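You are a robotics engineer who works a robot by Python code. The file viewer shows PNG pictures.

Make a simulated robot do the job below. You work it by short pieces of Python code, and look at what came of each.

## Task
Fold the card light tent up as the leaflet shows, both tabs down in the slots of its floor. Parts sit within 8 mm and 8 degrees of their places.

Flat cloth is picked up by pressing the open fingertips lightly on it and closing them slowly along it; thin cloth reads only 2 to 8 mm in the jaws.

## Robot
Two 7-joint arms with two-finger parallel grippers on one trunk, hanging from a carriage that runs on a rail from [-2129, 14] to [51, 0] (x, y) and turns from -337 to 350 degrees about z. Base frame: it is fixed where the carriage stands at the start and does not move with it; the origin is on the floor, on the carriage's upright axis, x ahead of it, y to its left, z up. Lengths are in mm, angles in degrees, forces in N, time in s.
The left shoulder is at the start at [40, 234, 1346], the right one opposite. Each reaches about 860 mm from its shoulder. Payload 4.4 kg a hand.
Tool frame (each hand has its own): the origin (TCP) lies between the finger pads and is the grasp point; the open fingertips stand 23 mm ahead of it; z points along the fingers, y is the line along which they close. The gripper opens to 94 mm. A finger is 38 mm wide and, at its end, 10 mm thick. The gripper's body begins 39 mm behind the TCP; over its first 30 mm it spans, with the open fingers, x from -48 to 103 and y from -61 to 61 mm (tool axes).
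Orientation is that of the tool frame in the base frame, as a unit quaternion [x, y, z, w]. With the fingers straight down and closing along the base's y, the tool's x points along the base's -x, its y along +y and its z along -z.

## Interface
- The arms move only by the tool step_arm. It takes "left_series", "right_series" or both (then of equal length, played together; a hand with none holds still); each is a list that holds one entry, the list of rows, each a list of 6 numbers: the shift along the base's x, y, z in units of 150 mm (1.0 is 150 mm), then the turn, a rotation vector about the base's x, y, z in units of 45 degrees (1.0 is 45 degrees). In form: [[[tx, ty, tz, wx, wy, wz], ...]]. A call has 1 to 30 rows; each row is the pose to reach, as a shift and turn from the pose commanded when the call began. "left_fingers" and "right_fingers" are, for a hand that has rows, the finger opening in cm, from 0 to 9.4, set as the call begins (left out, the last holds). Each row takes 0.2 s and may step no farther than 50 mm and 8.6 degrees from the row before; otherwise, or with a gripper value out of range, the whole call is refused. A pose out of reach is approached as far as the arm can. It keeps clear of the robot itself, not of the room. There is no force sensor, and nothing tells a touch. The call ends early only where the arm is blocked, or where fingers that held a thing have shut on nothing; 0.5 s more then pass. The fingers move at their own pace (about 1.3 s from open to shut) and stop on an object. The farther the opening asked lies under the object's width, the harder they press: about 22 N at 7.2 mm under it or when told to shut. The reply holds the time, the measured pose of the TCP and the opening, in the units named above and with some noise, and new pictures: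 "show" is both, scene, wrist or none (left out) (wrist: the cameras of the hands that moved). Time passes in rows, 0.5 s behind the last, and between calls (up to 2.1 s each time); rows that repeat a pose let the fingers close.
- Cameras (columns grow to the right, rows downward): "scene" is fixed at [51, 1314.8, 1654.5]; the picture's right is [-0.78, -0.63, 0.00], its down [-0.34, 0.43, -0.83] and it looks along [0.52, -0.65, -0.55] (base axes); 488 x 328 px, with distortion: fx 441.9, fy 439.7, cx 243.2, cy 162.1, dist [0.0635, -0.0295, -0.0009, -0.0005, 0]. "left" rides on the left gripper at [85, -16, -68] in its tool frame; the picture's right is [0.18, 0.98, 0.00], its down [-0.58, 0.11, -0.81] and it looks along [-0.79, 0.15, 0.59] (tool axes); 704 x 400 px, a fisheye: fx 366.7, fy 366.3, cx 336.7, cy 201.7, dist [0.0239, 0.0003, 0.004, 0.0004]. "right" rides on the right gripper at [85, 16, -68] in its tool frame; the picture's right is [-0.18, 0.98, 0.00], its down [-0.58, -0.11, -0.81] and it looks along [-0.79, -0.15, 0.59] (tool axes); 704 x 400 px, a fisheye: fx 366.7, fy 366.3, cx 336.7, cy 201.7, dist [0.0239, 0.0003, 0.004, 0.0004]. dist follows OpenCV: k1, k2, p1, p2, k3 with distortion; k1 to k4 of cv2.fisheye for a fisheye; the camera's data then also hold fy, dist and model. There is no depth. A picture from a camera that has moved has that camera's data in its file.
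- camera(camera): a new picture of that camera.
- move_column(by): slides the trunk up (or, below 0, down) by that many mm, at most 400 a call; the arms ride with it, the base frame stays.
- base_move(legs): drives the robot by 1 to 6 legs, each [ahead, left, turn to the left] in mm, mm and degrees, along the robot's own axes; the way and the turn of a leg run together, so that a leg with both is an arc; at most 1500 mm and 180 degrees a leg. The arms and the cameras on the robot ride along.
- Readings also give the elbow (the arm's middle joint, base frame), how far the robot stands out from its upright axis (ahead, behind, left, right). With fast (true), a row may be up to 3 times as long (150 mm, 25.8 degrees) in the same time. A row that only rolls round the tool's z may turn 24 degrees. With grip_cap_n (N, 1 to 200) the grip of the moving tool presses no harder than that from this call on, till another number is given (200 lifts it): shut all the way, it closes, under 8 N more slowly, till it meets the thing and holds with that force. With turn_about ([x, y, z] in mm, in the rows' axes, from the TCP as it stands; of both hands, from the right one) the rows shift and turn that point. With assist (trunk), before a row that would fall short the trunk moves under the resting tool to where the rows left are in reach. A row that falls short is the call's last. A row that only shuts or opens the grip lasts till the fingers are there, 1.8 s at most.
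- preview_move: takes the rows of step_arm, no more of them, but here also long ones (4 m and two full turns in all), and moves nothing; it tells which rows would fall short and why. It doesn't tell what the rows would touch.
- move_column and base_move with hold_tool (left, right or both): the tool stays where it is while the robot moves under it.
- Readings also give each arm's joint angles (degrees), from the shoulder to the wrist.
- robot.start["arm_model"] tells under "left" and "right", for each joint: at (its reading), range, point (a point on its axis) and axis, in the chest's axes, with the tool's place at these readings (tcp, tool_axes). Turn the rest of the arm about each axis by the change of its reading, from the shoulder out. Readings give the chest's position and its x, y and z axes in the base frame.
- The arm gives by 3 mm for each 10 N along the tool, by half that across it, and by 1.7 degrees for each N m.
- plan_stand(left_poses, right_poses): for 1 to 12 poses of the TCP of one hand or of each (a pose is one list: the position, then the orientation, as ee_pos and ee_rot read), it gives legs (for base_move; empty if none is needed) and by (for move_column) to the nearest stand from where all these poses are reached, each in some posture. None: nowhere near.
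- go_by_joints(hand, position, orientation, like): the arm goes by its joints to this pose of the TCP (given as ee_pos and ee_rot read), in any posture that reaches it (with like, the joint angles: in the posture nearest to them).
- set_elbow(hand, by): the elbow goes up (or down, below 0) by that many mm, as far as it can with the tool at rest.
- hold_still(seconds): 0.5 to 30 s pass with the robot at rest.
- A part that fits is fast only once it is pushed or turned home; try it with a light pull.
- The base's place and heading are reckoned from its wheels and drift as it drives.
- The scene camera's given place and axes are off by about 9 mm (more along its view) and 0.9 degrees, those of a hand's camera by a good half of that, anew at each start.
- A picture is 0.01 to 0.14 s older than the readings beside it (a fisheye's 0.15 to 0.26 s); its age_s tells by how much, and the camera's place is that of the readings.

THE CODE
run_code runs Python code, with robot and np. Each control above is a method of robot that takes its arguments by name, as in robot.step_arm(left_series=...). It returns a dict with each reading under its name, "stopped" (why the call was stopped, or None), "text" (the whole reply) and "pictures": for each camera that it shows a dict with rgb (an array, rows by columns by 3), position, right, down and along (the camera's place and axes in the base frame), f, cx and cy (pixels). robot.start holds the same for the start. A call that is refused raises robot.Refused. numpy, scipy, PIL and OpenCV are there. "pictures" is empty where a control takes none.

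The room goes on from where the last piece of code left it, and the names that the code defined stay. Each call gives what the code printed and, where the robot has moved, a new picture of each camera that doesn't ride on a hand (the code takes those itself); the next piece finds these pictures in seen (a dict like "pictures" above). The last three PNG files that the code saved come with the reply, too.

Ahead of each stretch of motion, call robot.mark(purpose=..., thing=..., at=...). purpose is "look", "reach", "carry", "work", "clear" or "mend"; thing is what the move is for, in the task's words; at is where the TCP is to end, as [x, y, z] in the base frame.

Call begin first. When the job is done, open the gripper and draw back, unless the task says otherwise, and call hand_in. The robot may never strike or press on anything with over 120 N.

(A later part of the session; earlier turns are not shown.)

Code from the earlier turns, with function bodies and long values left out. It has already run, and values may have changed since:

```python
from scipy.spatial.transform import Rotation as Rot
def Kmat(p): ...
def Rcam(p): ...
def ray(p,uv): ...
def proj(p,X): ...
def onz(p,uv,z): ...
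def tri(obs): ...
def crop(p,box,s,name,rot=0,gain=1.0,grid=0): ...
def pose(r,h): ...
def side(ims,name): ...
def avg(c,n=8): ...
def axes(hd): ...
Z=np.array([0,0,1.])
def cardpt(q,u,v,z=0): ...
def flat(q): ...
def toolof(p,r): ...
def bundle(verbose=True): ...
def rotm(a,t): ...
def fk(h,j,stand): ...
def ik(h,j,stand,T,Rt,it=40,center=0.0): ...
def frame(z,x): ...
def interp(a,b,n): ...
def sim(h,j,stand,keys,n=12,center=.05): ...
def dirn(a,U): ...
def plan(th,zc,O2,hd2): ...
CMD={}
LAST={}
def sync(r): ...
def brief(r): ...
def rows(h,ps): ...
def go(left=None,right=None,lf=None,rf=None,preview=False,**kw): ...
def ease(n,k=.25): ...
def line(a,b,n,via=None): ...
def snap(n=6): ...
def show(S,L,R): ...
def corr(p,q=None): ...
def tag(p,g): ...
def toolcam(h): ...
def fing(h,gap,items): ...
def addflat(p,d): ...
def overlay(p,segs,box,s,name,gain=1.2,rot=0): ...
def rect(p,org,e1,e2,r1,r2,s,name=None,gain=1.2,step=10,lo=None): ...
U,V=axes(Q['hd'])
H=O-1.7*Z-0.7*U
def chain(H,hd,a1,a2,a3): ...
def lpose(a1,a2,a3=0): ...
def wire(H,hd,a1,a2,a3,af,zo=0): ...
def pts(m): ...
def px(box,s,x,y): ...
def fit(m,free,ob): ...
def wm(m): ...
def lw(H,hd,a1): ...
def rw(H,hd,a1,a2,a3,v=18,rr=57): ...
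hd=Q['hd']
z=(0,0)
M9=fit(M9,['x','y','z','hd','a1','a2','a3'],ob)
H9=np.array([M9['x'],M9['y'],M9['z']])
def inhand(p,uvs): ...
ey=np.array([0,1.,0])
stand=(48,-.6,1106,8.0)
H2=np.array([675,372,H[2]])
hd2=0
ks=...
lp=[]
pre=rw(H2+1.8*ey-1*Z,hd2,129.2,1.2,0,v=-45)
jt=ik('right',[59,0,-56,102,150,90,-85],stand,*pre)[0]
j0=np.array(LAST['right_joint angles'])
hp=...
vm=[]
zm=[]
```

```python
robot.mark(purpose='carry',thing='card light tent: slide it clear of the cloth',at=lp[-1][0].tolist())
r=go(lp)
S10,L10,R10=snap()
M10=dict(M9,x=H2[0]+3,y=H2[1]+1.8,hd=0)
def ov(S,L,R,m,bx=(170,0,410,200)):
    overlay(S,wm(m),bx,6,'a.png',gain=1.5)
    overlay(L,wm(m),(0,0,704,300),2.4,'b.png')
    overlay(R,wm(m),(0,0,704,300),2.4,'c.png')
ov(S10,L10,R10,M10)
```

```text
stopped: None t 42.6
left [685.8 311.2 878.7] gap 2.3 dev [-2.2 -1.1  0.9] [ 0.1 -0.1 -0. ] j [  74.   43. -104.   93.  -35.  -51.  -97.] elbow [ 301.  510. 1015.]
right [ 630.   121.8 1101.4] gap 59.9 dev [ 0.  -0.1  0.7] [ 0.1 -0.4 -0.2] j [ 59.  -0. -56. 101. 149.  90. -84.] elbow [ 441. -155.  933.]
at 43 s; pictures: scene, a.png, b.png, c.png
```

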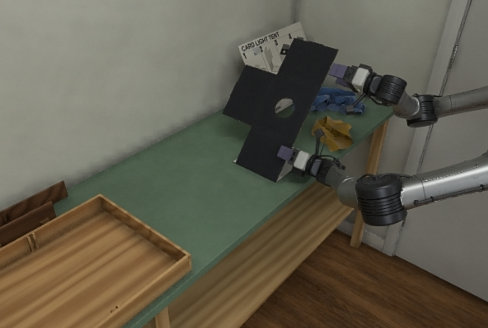

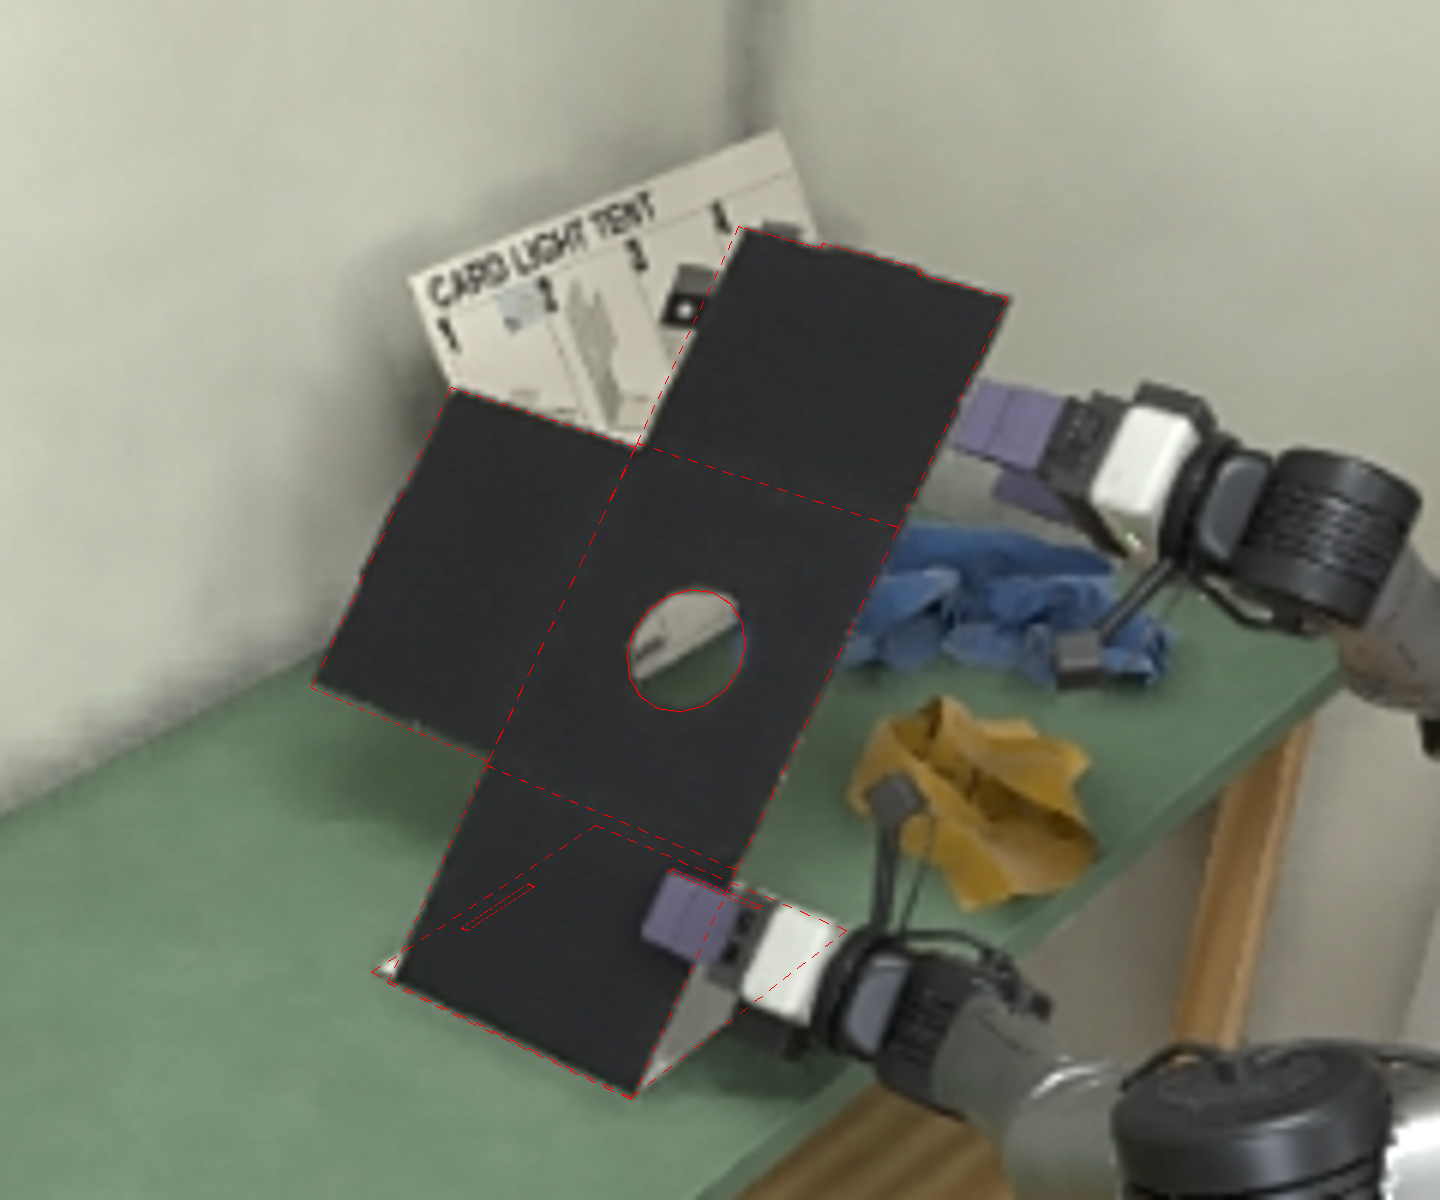

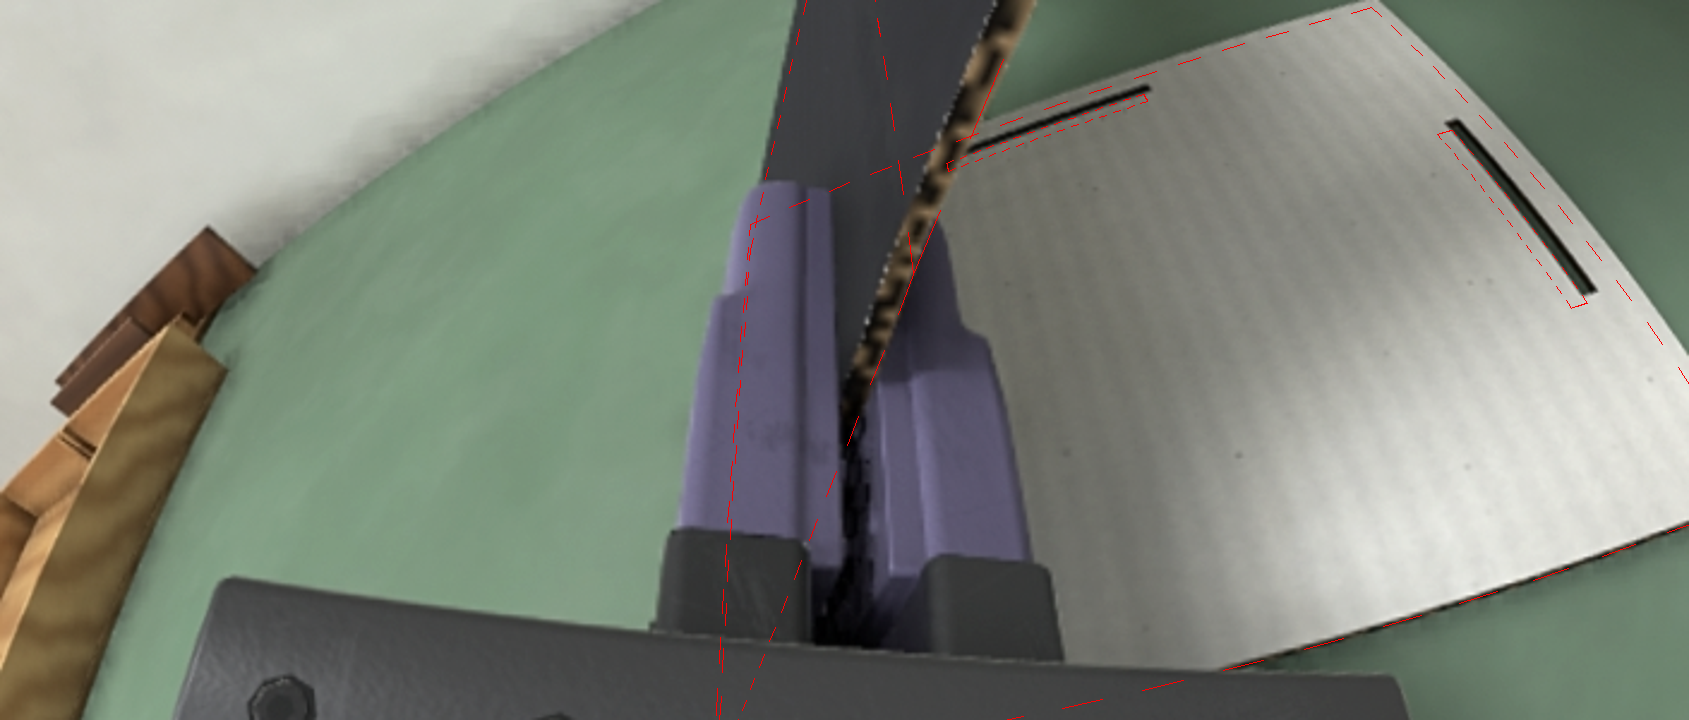

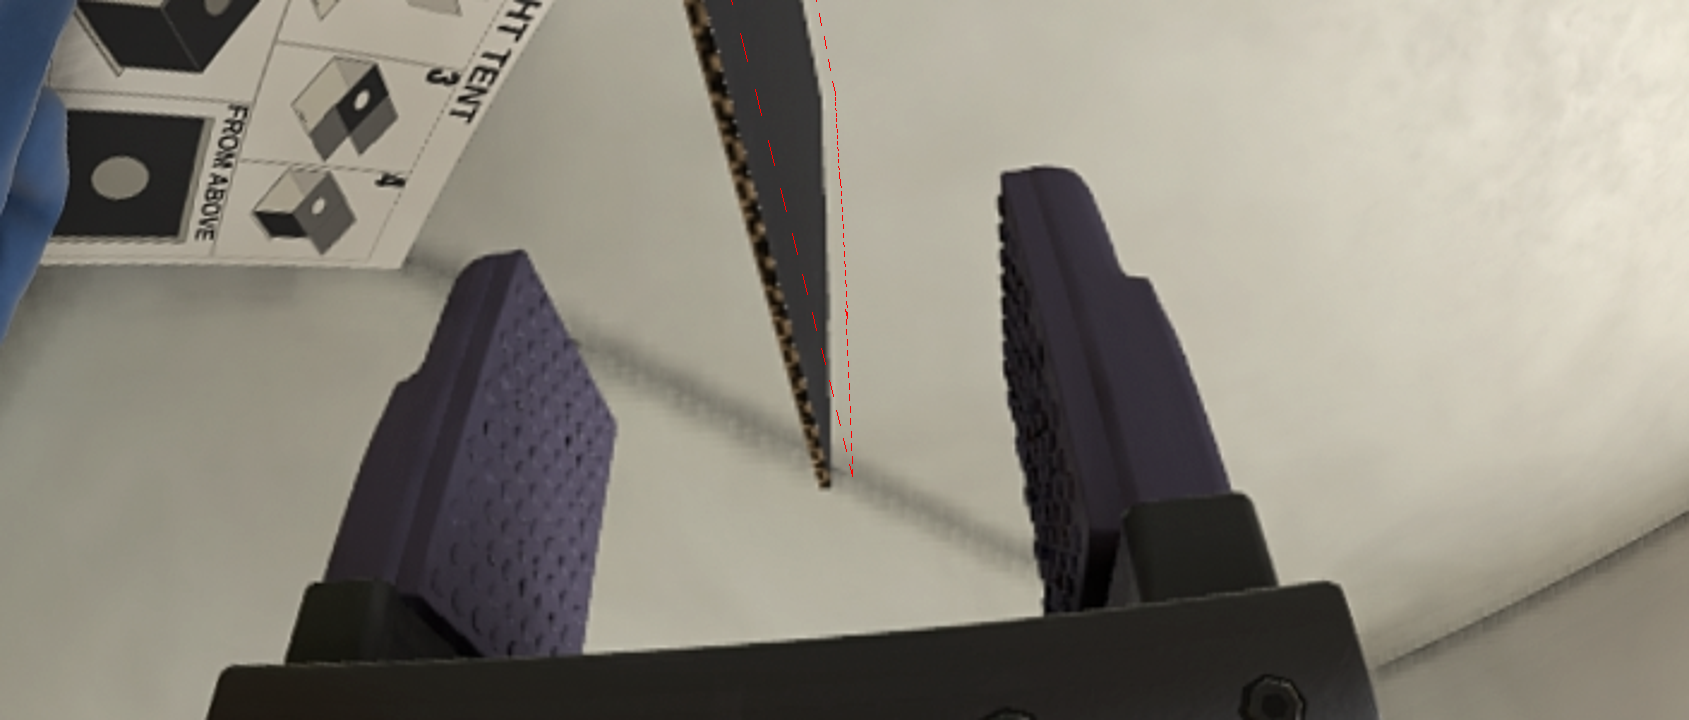

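```python
b=(170,0)
ob=[(S10,k,px(b,6,*xy)) for k,xy in dict(eb=(744,227),ef=(1011,298),fb=(455,388),fa=(315,683),fb0=(639,450),fa0=(490,761),hole=(689,649)).items()]
ob+=[(L10,k,px(z,2.4,*xy)) for k,xy in dict(sB2=(1150,87),sE2=(1451,122),sE1=(1591,294)).items()]
ob+=[(L10,('h2f','h3f'),px(z,2.4,1015,3)),(L10,('h1f','h2f'),px(z,2.4,862,375))]
ob+=[(R10,'ef',px(z,2.4,826,488)),(R10,('h3f','ef'),px(z,2.4,764,260)),(R10,('h2f','h3f'),px(z,2.4,695,3)),(R10,'eb',px(z,2.4,817,96))]
M10=fit(M10,['x','y','z','hd','a1','a2','a3'],ob)
def mH(m): return np.array([m['x'],m['y'],m['z']])
g=rw(mH(M10),M10['hd'],M10['a1'],M10['a2'],M10['a3']);print(g[0],CMD['right'][0])
robot.mark(purpose='reach',thing='card light tent: side wall',at=g[0].tolist())
r=go(right=line(CMD['right'],g,7),rf=2.5)
r=go(right=[g],rf=0)
S11,L11,R11=snap();ov(S11,L11,R11,M10)
```

```text
x=677.1±0.6, y=371.1±0.3, z=802.4±0.3, hd=0.3±0.1, a1=128.3±0.2, a2=3.9±0.2, a3=-0.6±0.2 | res [-0.0, -0.0, 0.3, -0.1, 0.1, -0.4, -0.6, -0.0, 0.1, -0.8, -0.1, -0.8, -0.0, -0.5, -0.2, 1.0, 0.1, 0.1, -0.4, 0.0, 0.1, 0.0, -0.2, 0.0, -0.6, -0.9, 0.3, 0.0, -0.2, 0.0, 0.9, 2.1]
[ 696.5  115.3 1099.1] [ 630.   121.9 1100.7]
stopped: None t 44.5
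left [685.7 311.2 878.5] gap 2.3 dev [-2.3 -1.1  0.7] [ 0.3 -0.2 -0.1] j [  74.   43. -104.   93.  -35.  -51.  -97.] elbow [ 303.  506. 1017.]
right [ 696.5  115.5 1099.9] gap 25.0 dev [-0.   0.2  0.8] [-0.2 -0.1 -0.2] j [ 59.  -1. -50.  91. 150.  79. -84.] elbow [ 445. -150.  933.]
stopped: None t 45.4
left [685.7 311.3 878.5] gap 2.3 dev [-2.3 -1.   0.7] [ 0.3 -0.2 -0.1] j [  74.   43. -104.   93.  -35.  -51.  -97.] elbow [ 303.  506. 1017.]
right [ 696.9  116.1 1098.3] gap 2.3 dev [ 0.4  0.8 -0.8] [-0.2 -0.1 -0.2] j [ 59.  -1. -50.  91. 150.  78. -84.] elbow [ 442. -153.  930.]
at 45 s; pictures: scene, a.png, b.png, c.png
```

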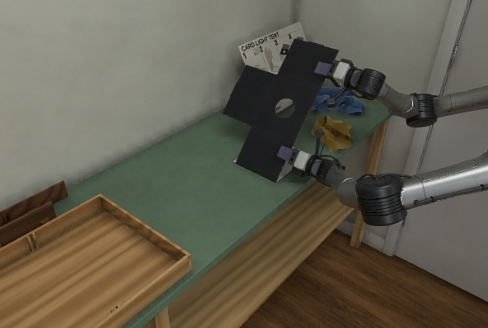

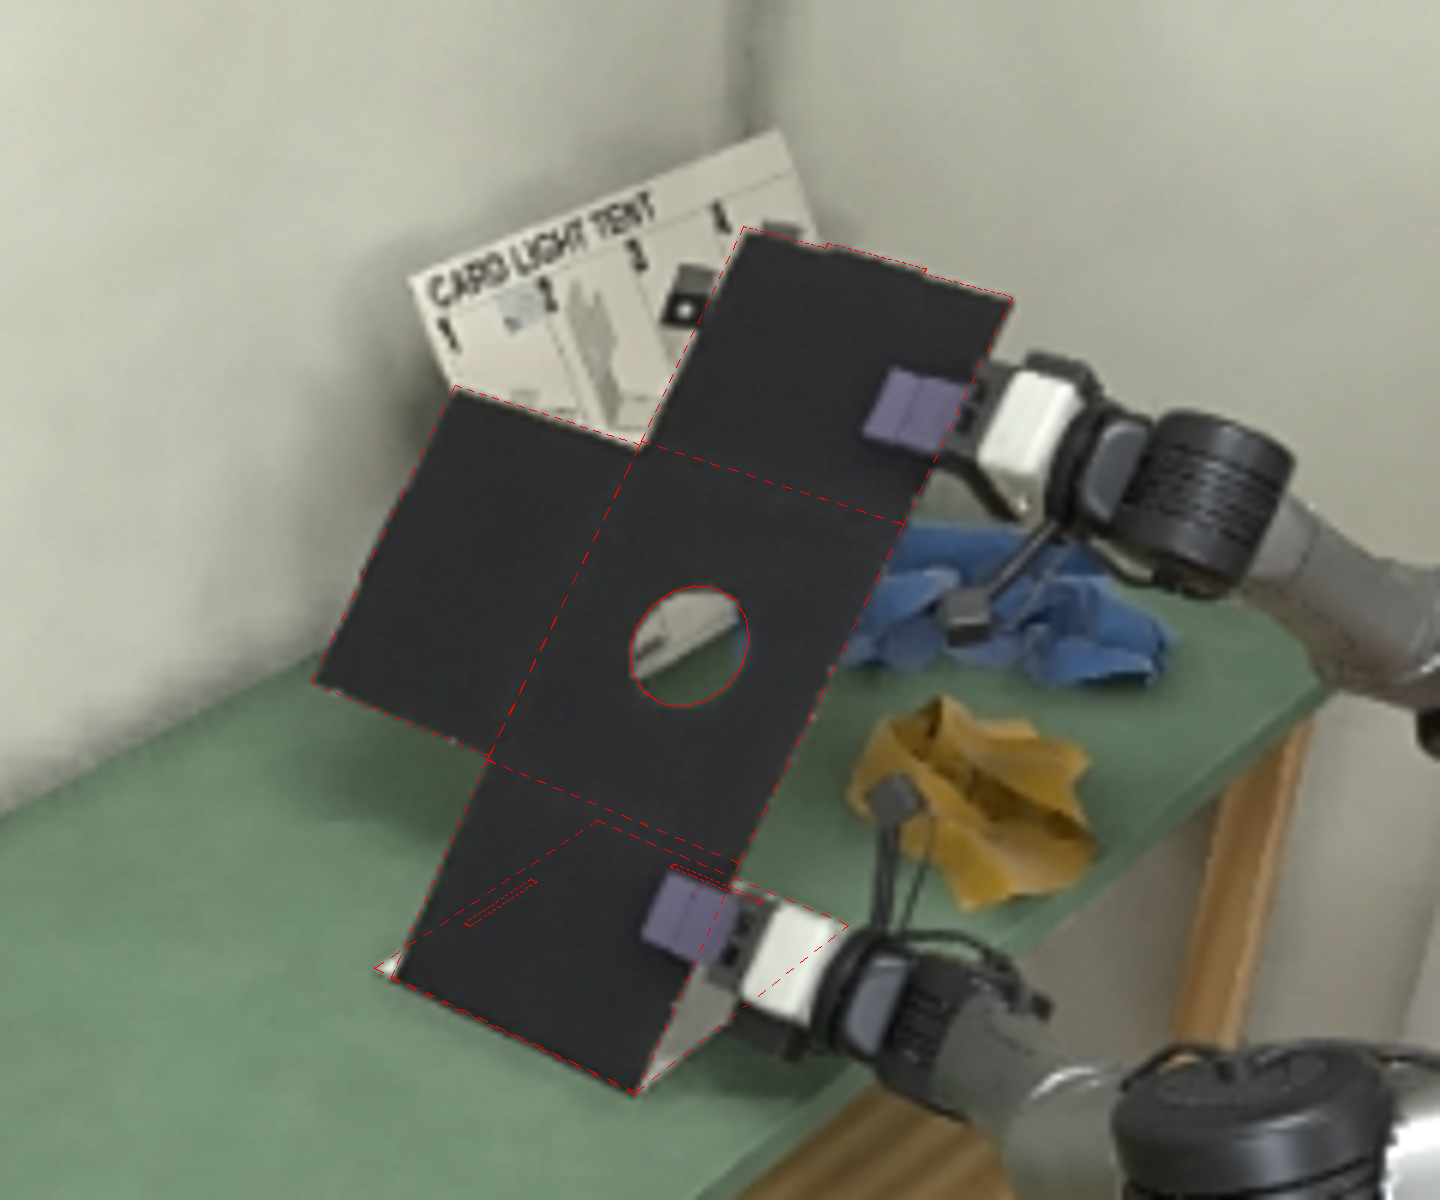

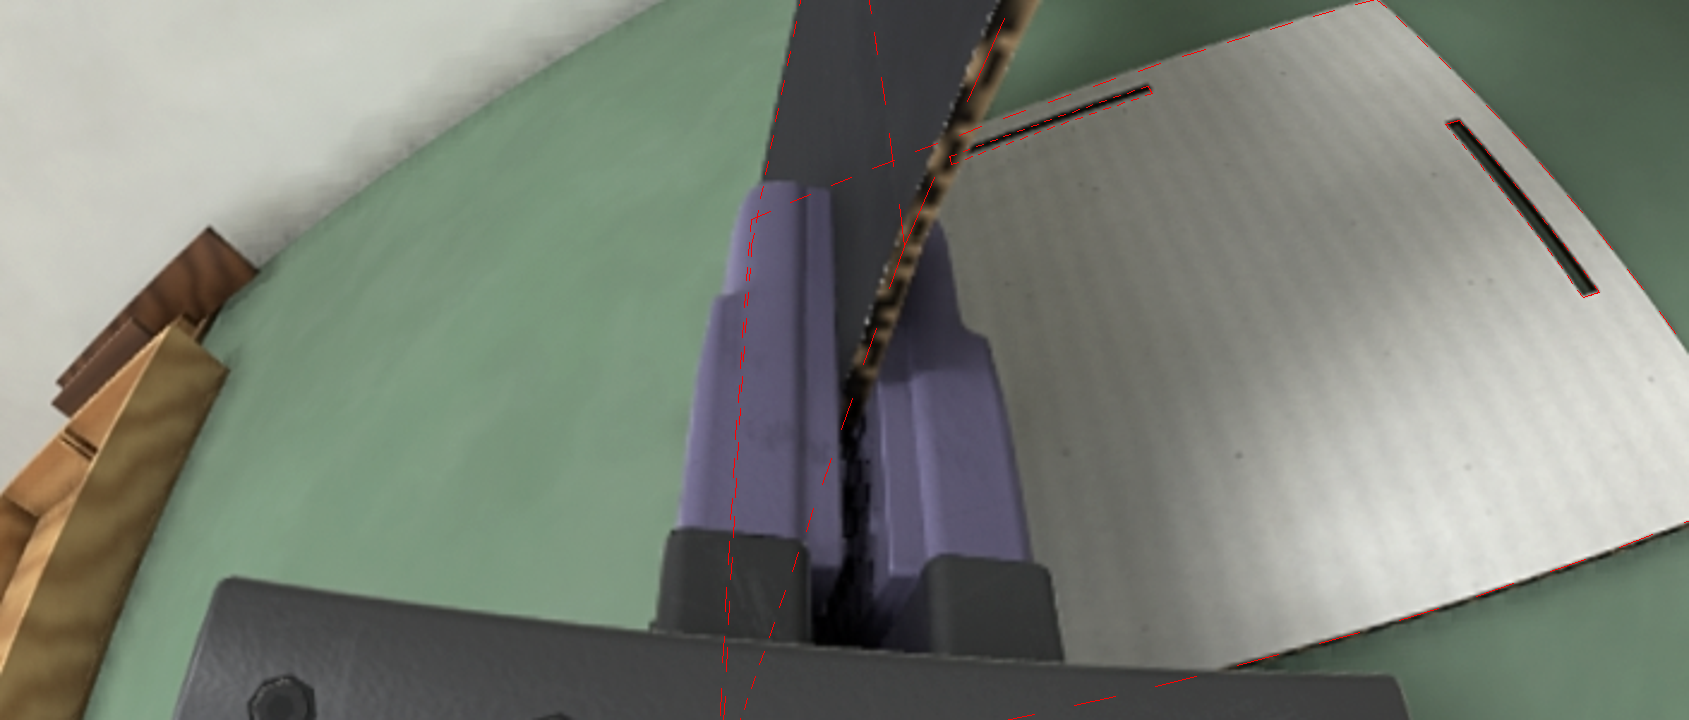

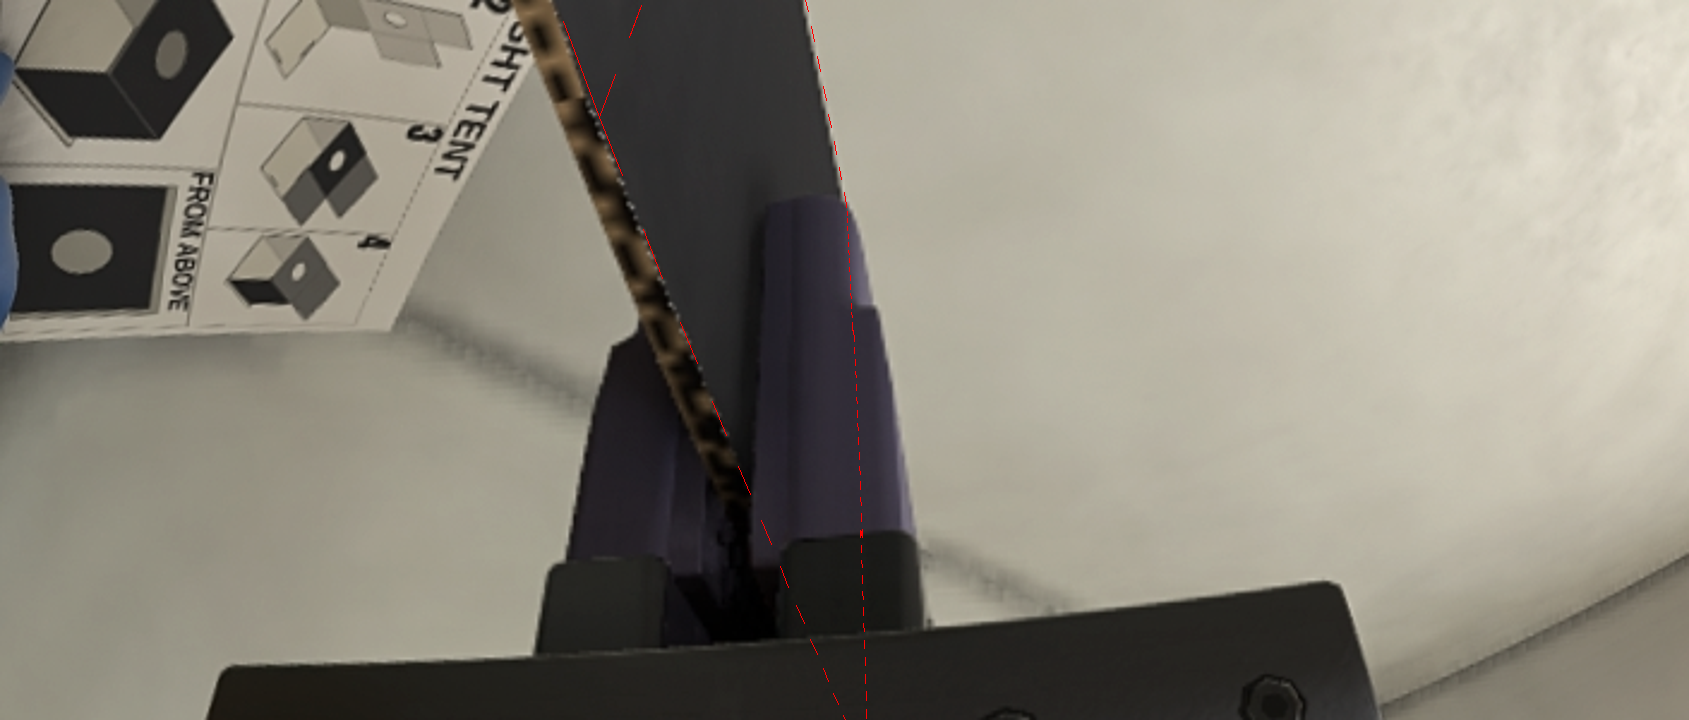

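```python
HC=np.array([677.1,371.3,801.9]);hdc=0.15
def rel(a,b): return a[1].T@(b[0]-a[0]),a[1].T@b[1]
def comp(a,d): return a[0]+a[1]@d[0],a[1]@d[1]
dL=rel(lw(HC,hdc,128.3),CMD['left']);dR=rel(rw(HC,hdc,128.3,3.9,-.6),CMD['right']);print(dL[0],dR[0])
def LW(a1,H=None,hd=None): return comp(lw(HC if H is None else H,hdc if hd is None else hd,a1),dL)
def RW(a1,a2,a3,H=None,hd=None): return comp(rw(HC if H is None else H,hdc if hd is None else hd,a1,a2,a3),dR)
A0=np.array([128.3,3.9,-.6]);A1=np.array([72,100,0.])
As=[A0+(A1-A0)*s for s in ease(22)]
lp=[LW(a[0]) for a in As];rp=[RW(*a) for a in As]
pv=go(lp,rp,preview=True)
if 'every row' in pv['text']:
    robot.mark(purpose='work',thing='card light tent: fold the roof over (leaflet step 3)',at=rp[-1][0].tolist())
    r=go(lp,rp)
    M12=dict(M10,x=HC[0],y=HC[1],z=HC[2],hd=hdc,a1=72,a2=100,a3=0)
    S12,L12,R12=snap();ov(S12,L12,R12,M12)
```

```text
[-0.8 -0.7 -2.3] [-0.5  0.2  0.8]
every row is in reach
stopped: None t 50.9
left [686.6 401.6 894.4] gap 2.3 dev [-1.2 -0.1  1.2] [-0.1 -0.2 -0.2] j [ 62.  52. -83.  90. -41. -35. -44.] elbow [243. 537. 987.]
right [697.1 159.  966.5] gap 2.3 dev [0.7 0.9 0.1] [ 0.1 -0.2 -0.4] j [ 44.  -9. -47.  78. 130.  65. -34.] elbow [ 378. -108.  859.]
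at 51 s; pictures: scene, a.png, b.png, c.png
```

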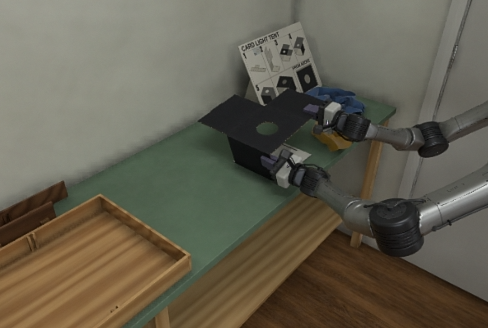

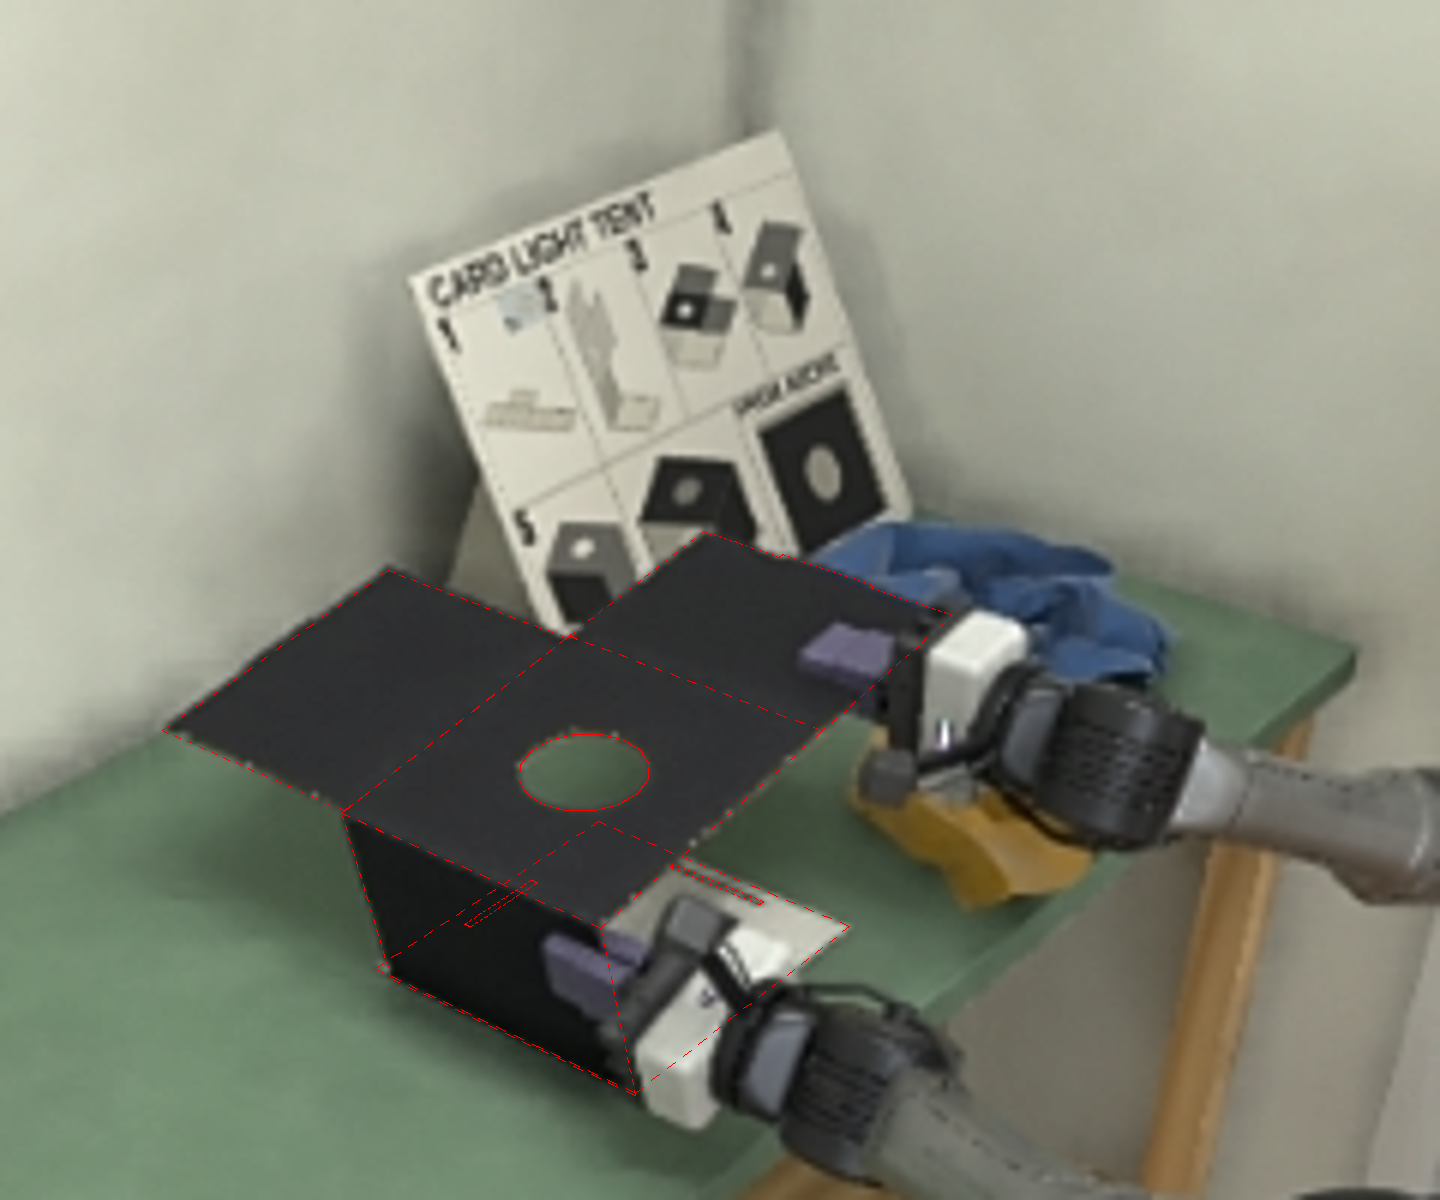

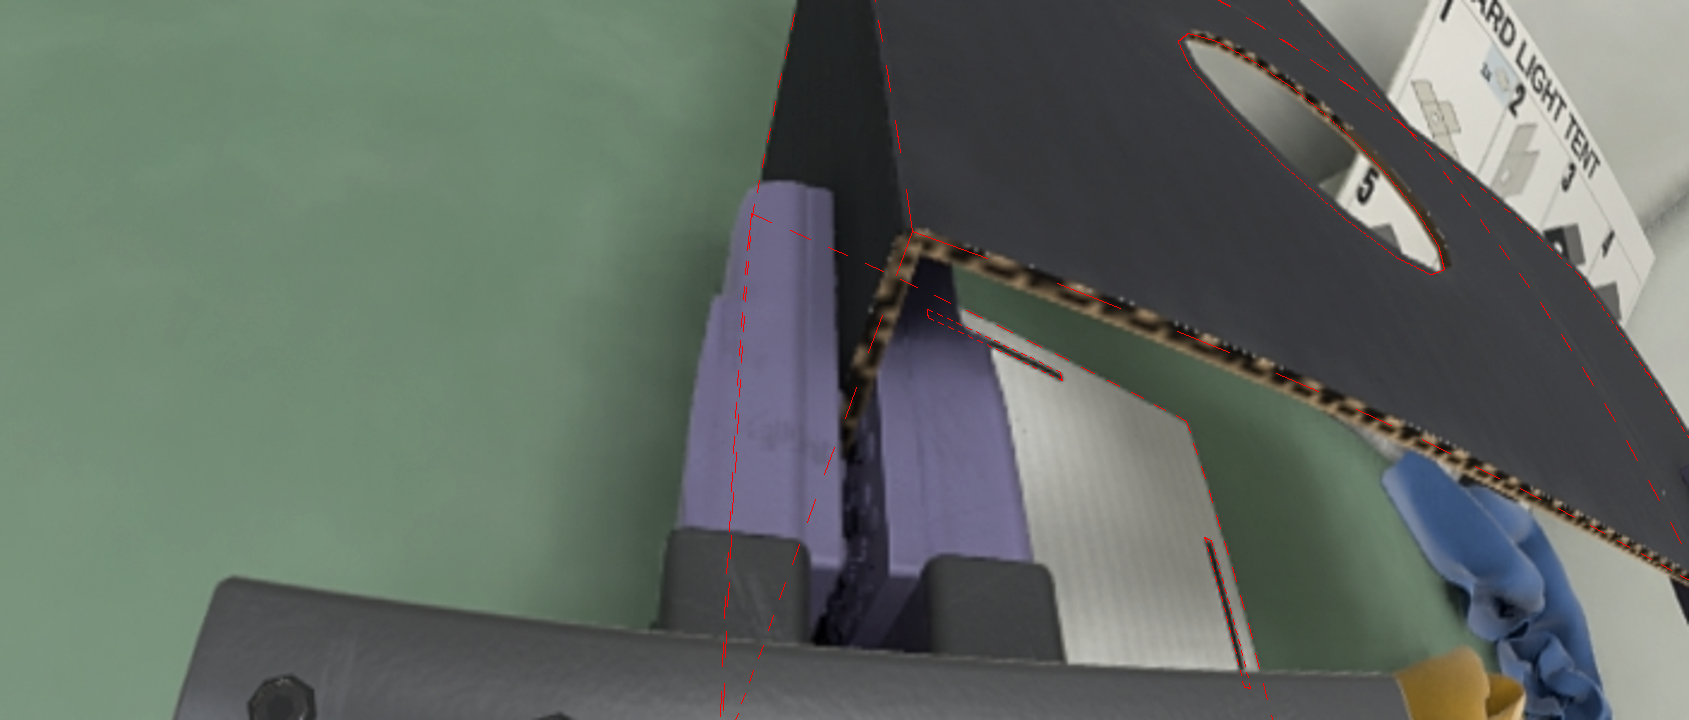

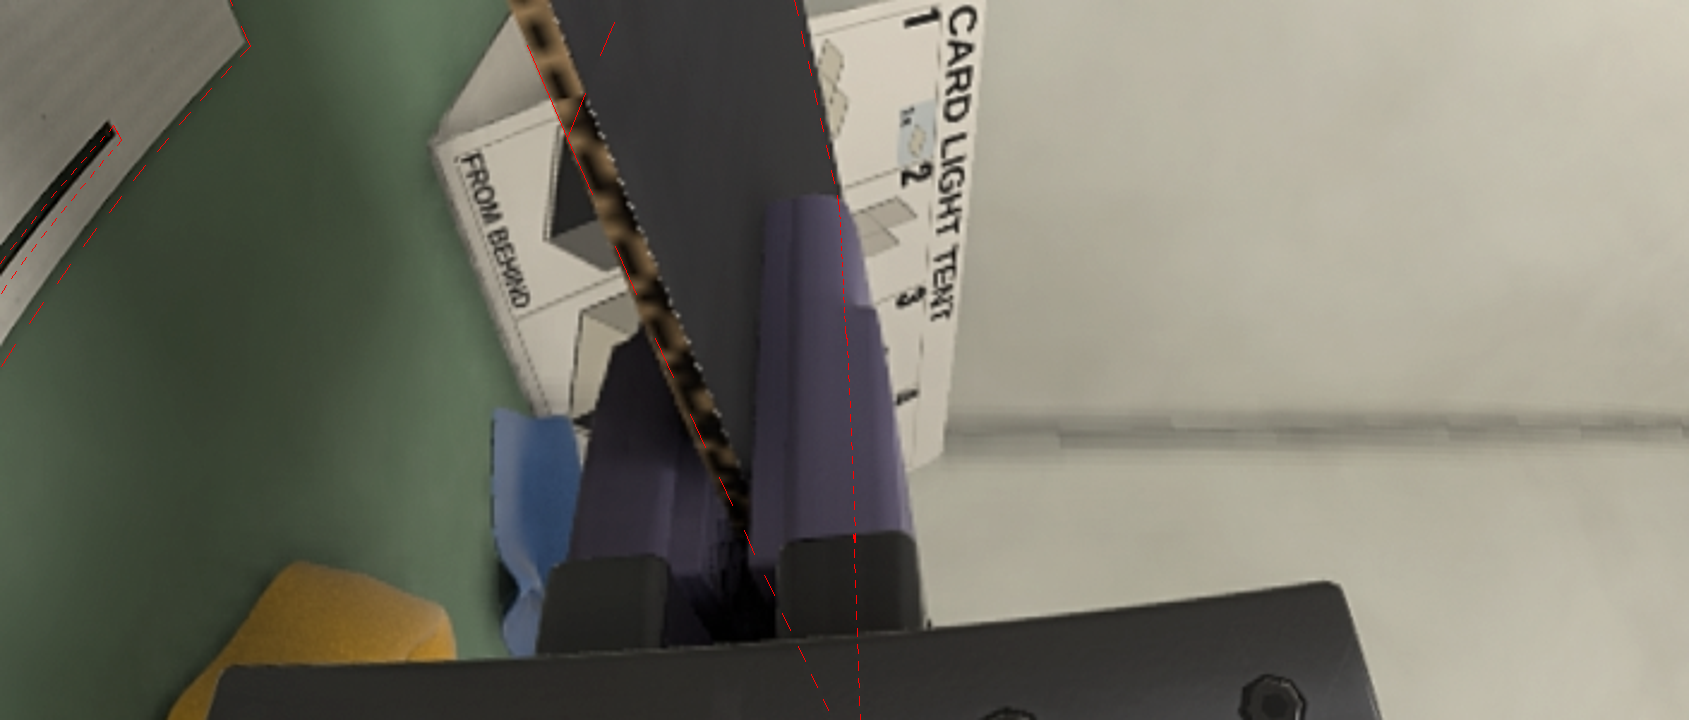

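```python
A0=A1;A1=np.array([62,126,-5.])
As=[A0+(A1-A0)*s for s in ease(9)]
lp=[LW(a[0]) for a in As];rp=[RW(*a) for a in As]
pv=go(lp,rp,preview=True)
if 'every row' in pv['text']:
    robot.mark(purpose='work',thing='card light tent: crease the roof fold (leaflet step 3)',at=rp[-1][0].tolist())
    r=go(lp,rp)
    M13=dict(M12,a1=62,a2=126,a3=-5)
    S13,L13,R13=snap();ov(S13,L13,R13,M13)
```

```text
every row is in reach
stopped: None t 53.1
left [686.9 416.9 888.3] gap 2.3 dev [-0.8 -0.2  1.8] [-0.3 -0.  -0.1] j [ 60.  52. -81.  88. -44. -32. -32.] elbow [238. 541. 982.]
right [697.7 179.3 890.3] gap 2.3 dev [ 1.3  0.  -0.2] [-0.1  0.  -0.4] j [ 40. -12. -48.  67. 120.  59. -12.] elbow [352. -91. 845.]
at 53 s; pictures: scene, a.png, b.png, c.png
```

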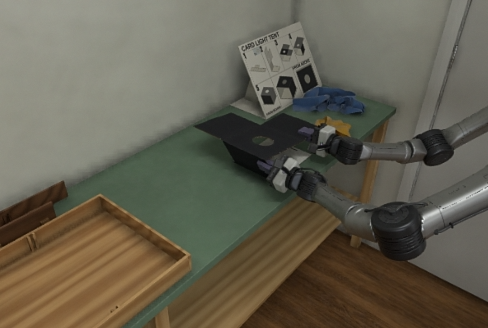

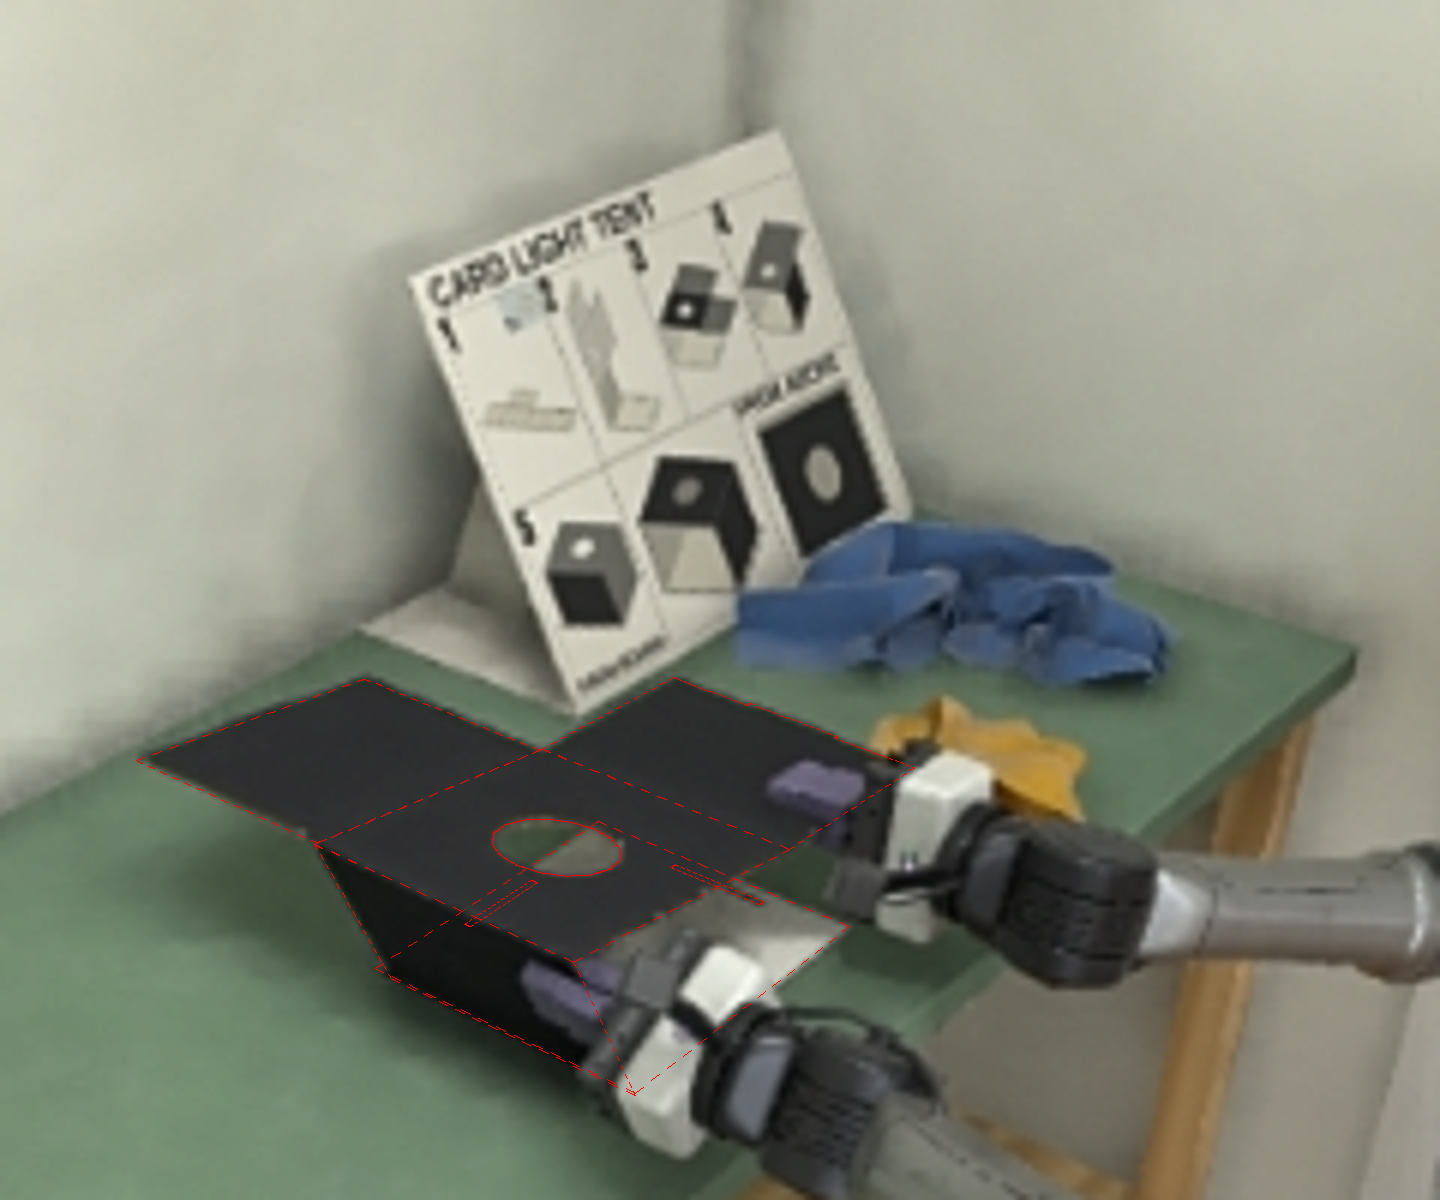

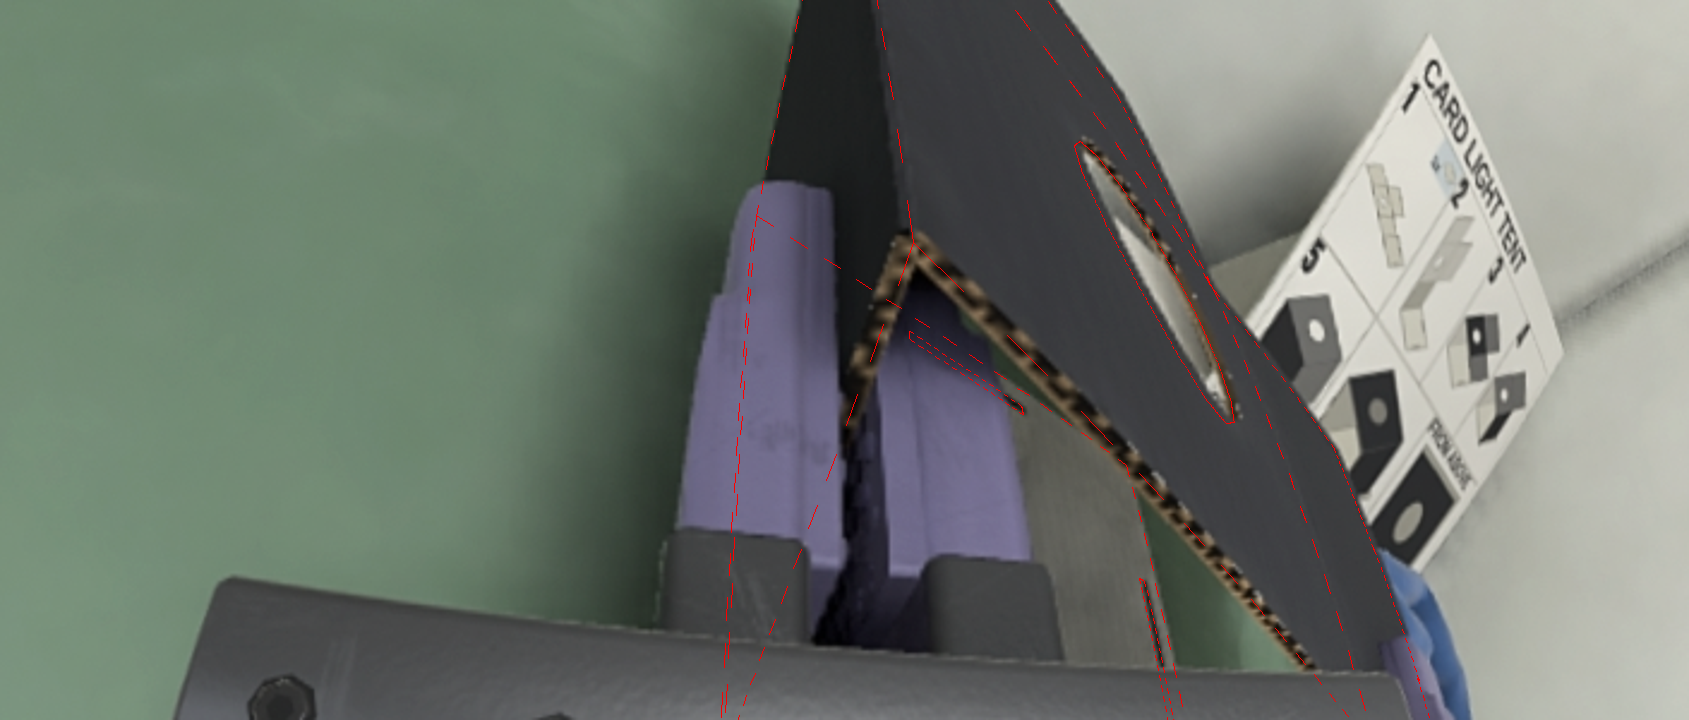

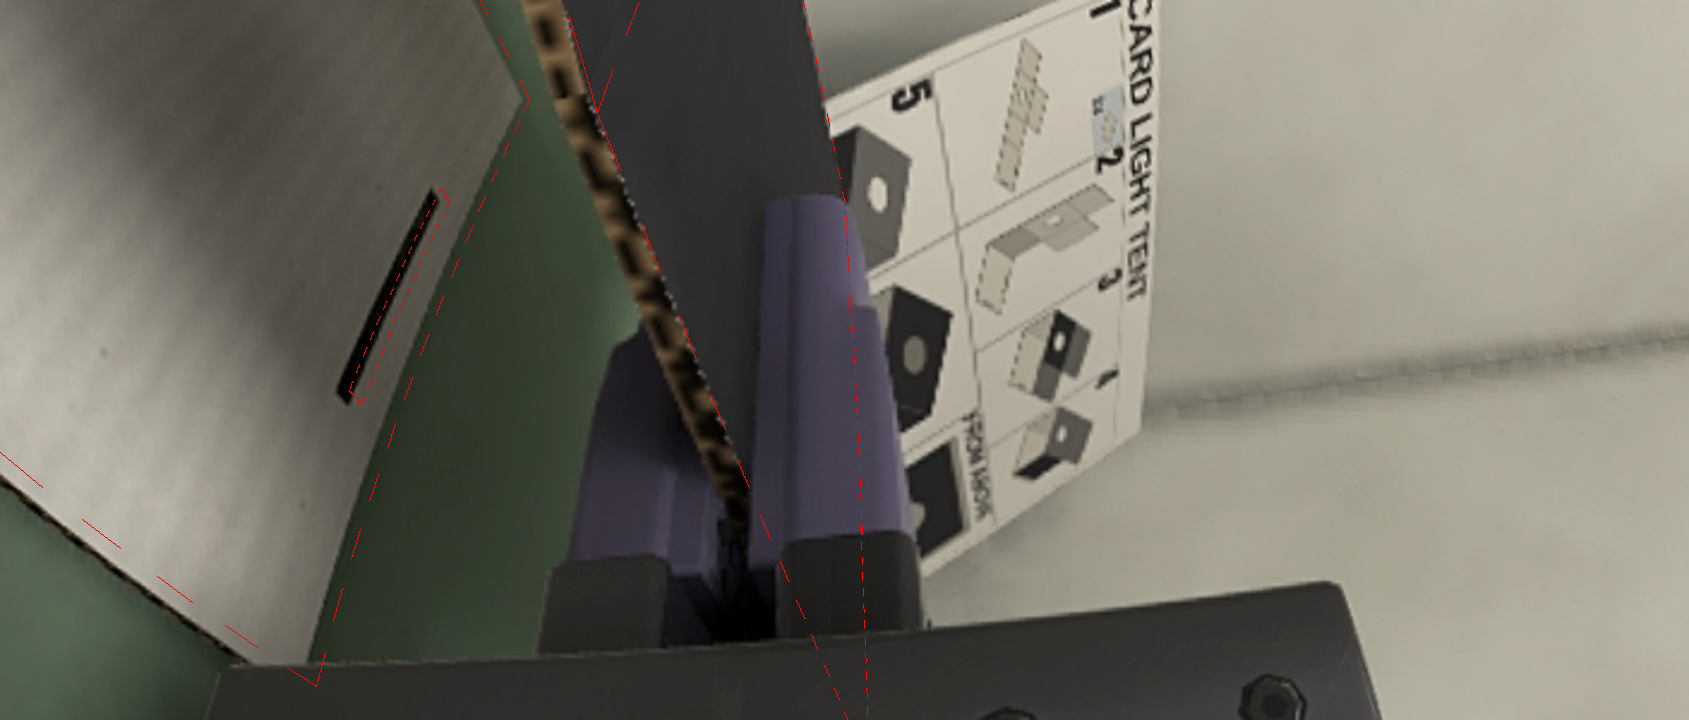

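```python
A0=A1;A1=np.array([90,88,92.])
As=[A0+(A1-A0)*s+np.array([0,-4,2])*np.sin(np.pi*s) for s in ease(20)]
print(np.array([(chain(np.zeros(3),0,*a)[1]+136*chain(np.zeros(3),0,*a)[2])[1:] for a in As]).T)
lp=[LW(a[0]) for a in As];rp=[RW(*a) for a in As]
pv=go(lp,rp,preview=True)
if 'every row' in pv['text']:
    robot.mark(purpose='work',thing='card light tent: fold the side wall down over its slot (leaflet step 4)',at=rp[-1][0].tolist())
    r=go(lp,rp)
    M14=dict(M12,a1=90,a2=88,a3=92)
    S14,L14,R14=snap(10);ov(S14,L14,R14,M14)
    crop(L14,(400,100,600,290),7,'a.png',gain=1.6,grid=10)
```

```text
[[-270.9 -272.  -273.5 -275.2 -276.4 -276.5 -275.3 -272.8 -269.2 -264.3 -258.3 -251.3 -243.4 -234.6 -225.2 -216.3 -209.2 -204.  -200.9 -199.9]
 [  83.7   82.    79.3   75.4   70.2   64.3   58.3   52.    45.6   39.2   32.8   26.7   21.    15.9   11.6    8.7    7.1    6.3    6.     6. ]]
every row is in reach
stopped: None t 57.3
left [686.9 371.6 899.6] gap 2.3 dev [-0.9 -0.5  1.5] [-0.2 -0.2 -0.4] j [ 67.  50. -91.  92. -38. -40. -62.] elbow [ 259.  534. 1003.]
right [696.3 171.8 887.8] gap 2.3 dev [-0.1  0.6  1.4] [-0.4 -0.  -0.3] j [ 36. -15. -41.  68. 114.  54.  72.] elbow [333. -80. 833.]
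at 57 s; pictures: scene, b.png, c.png, a.png
```

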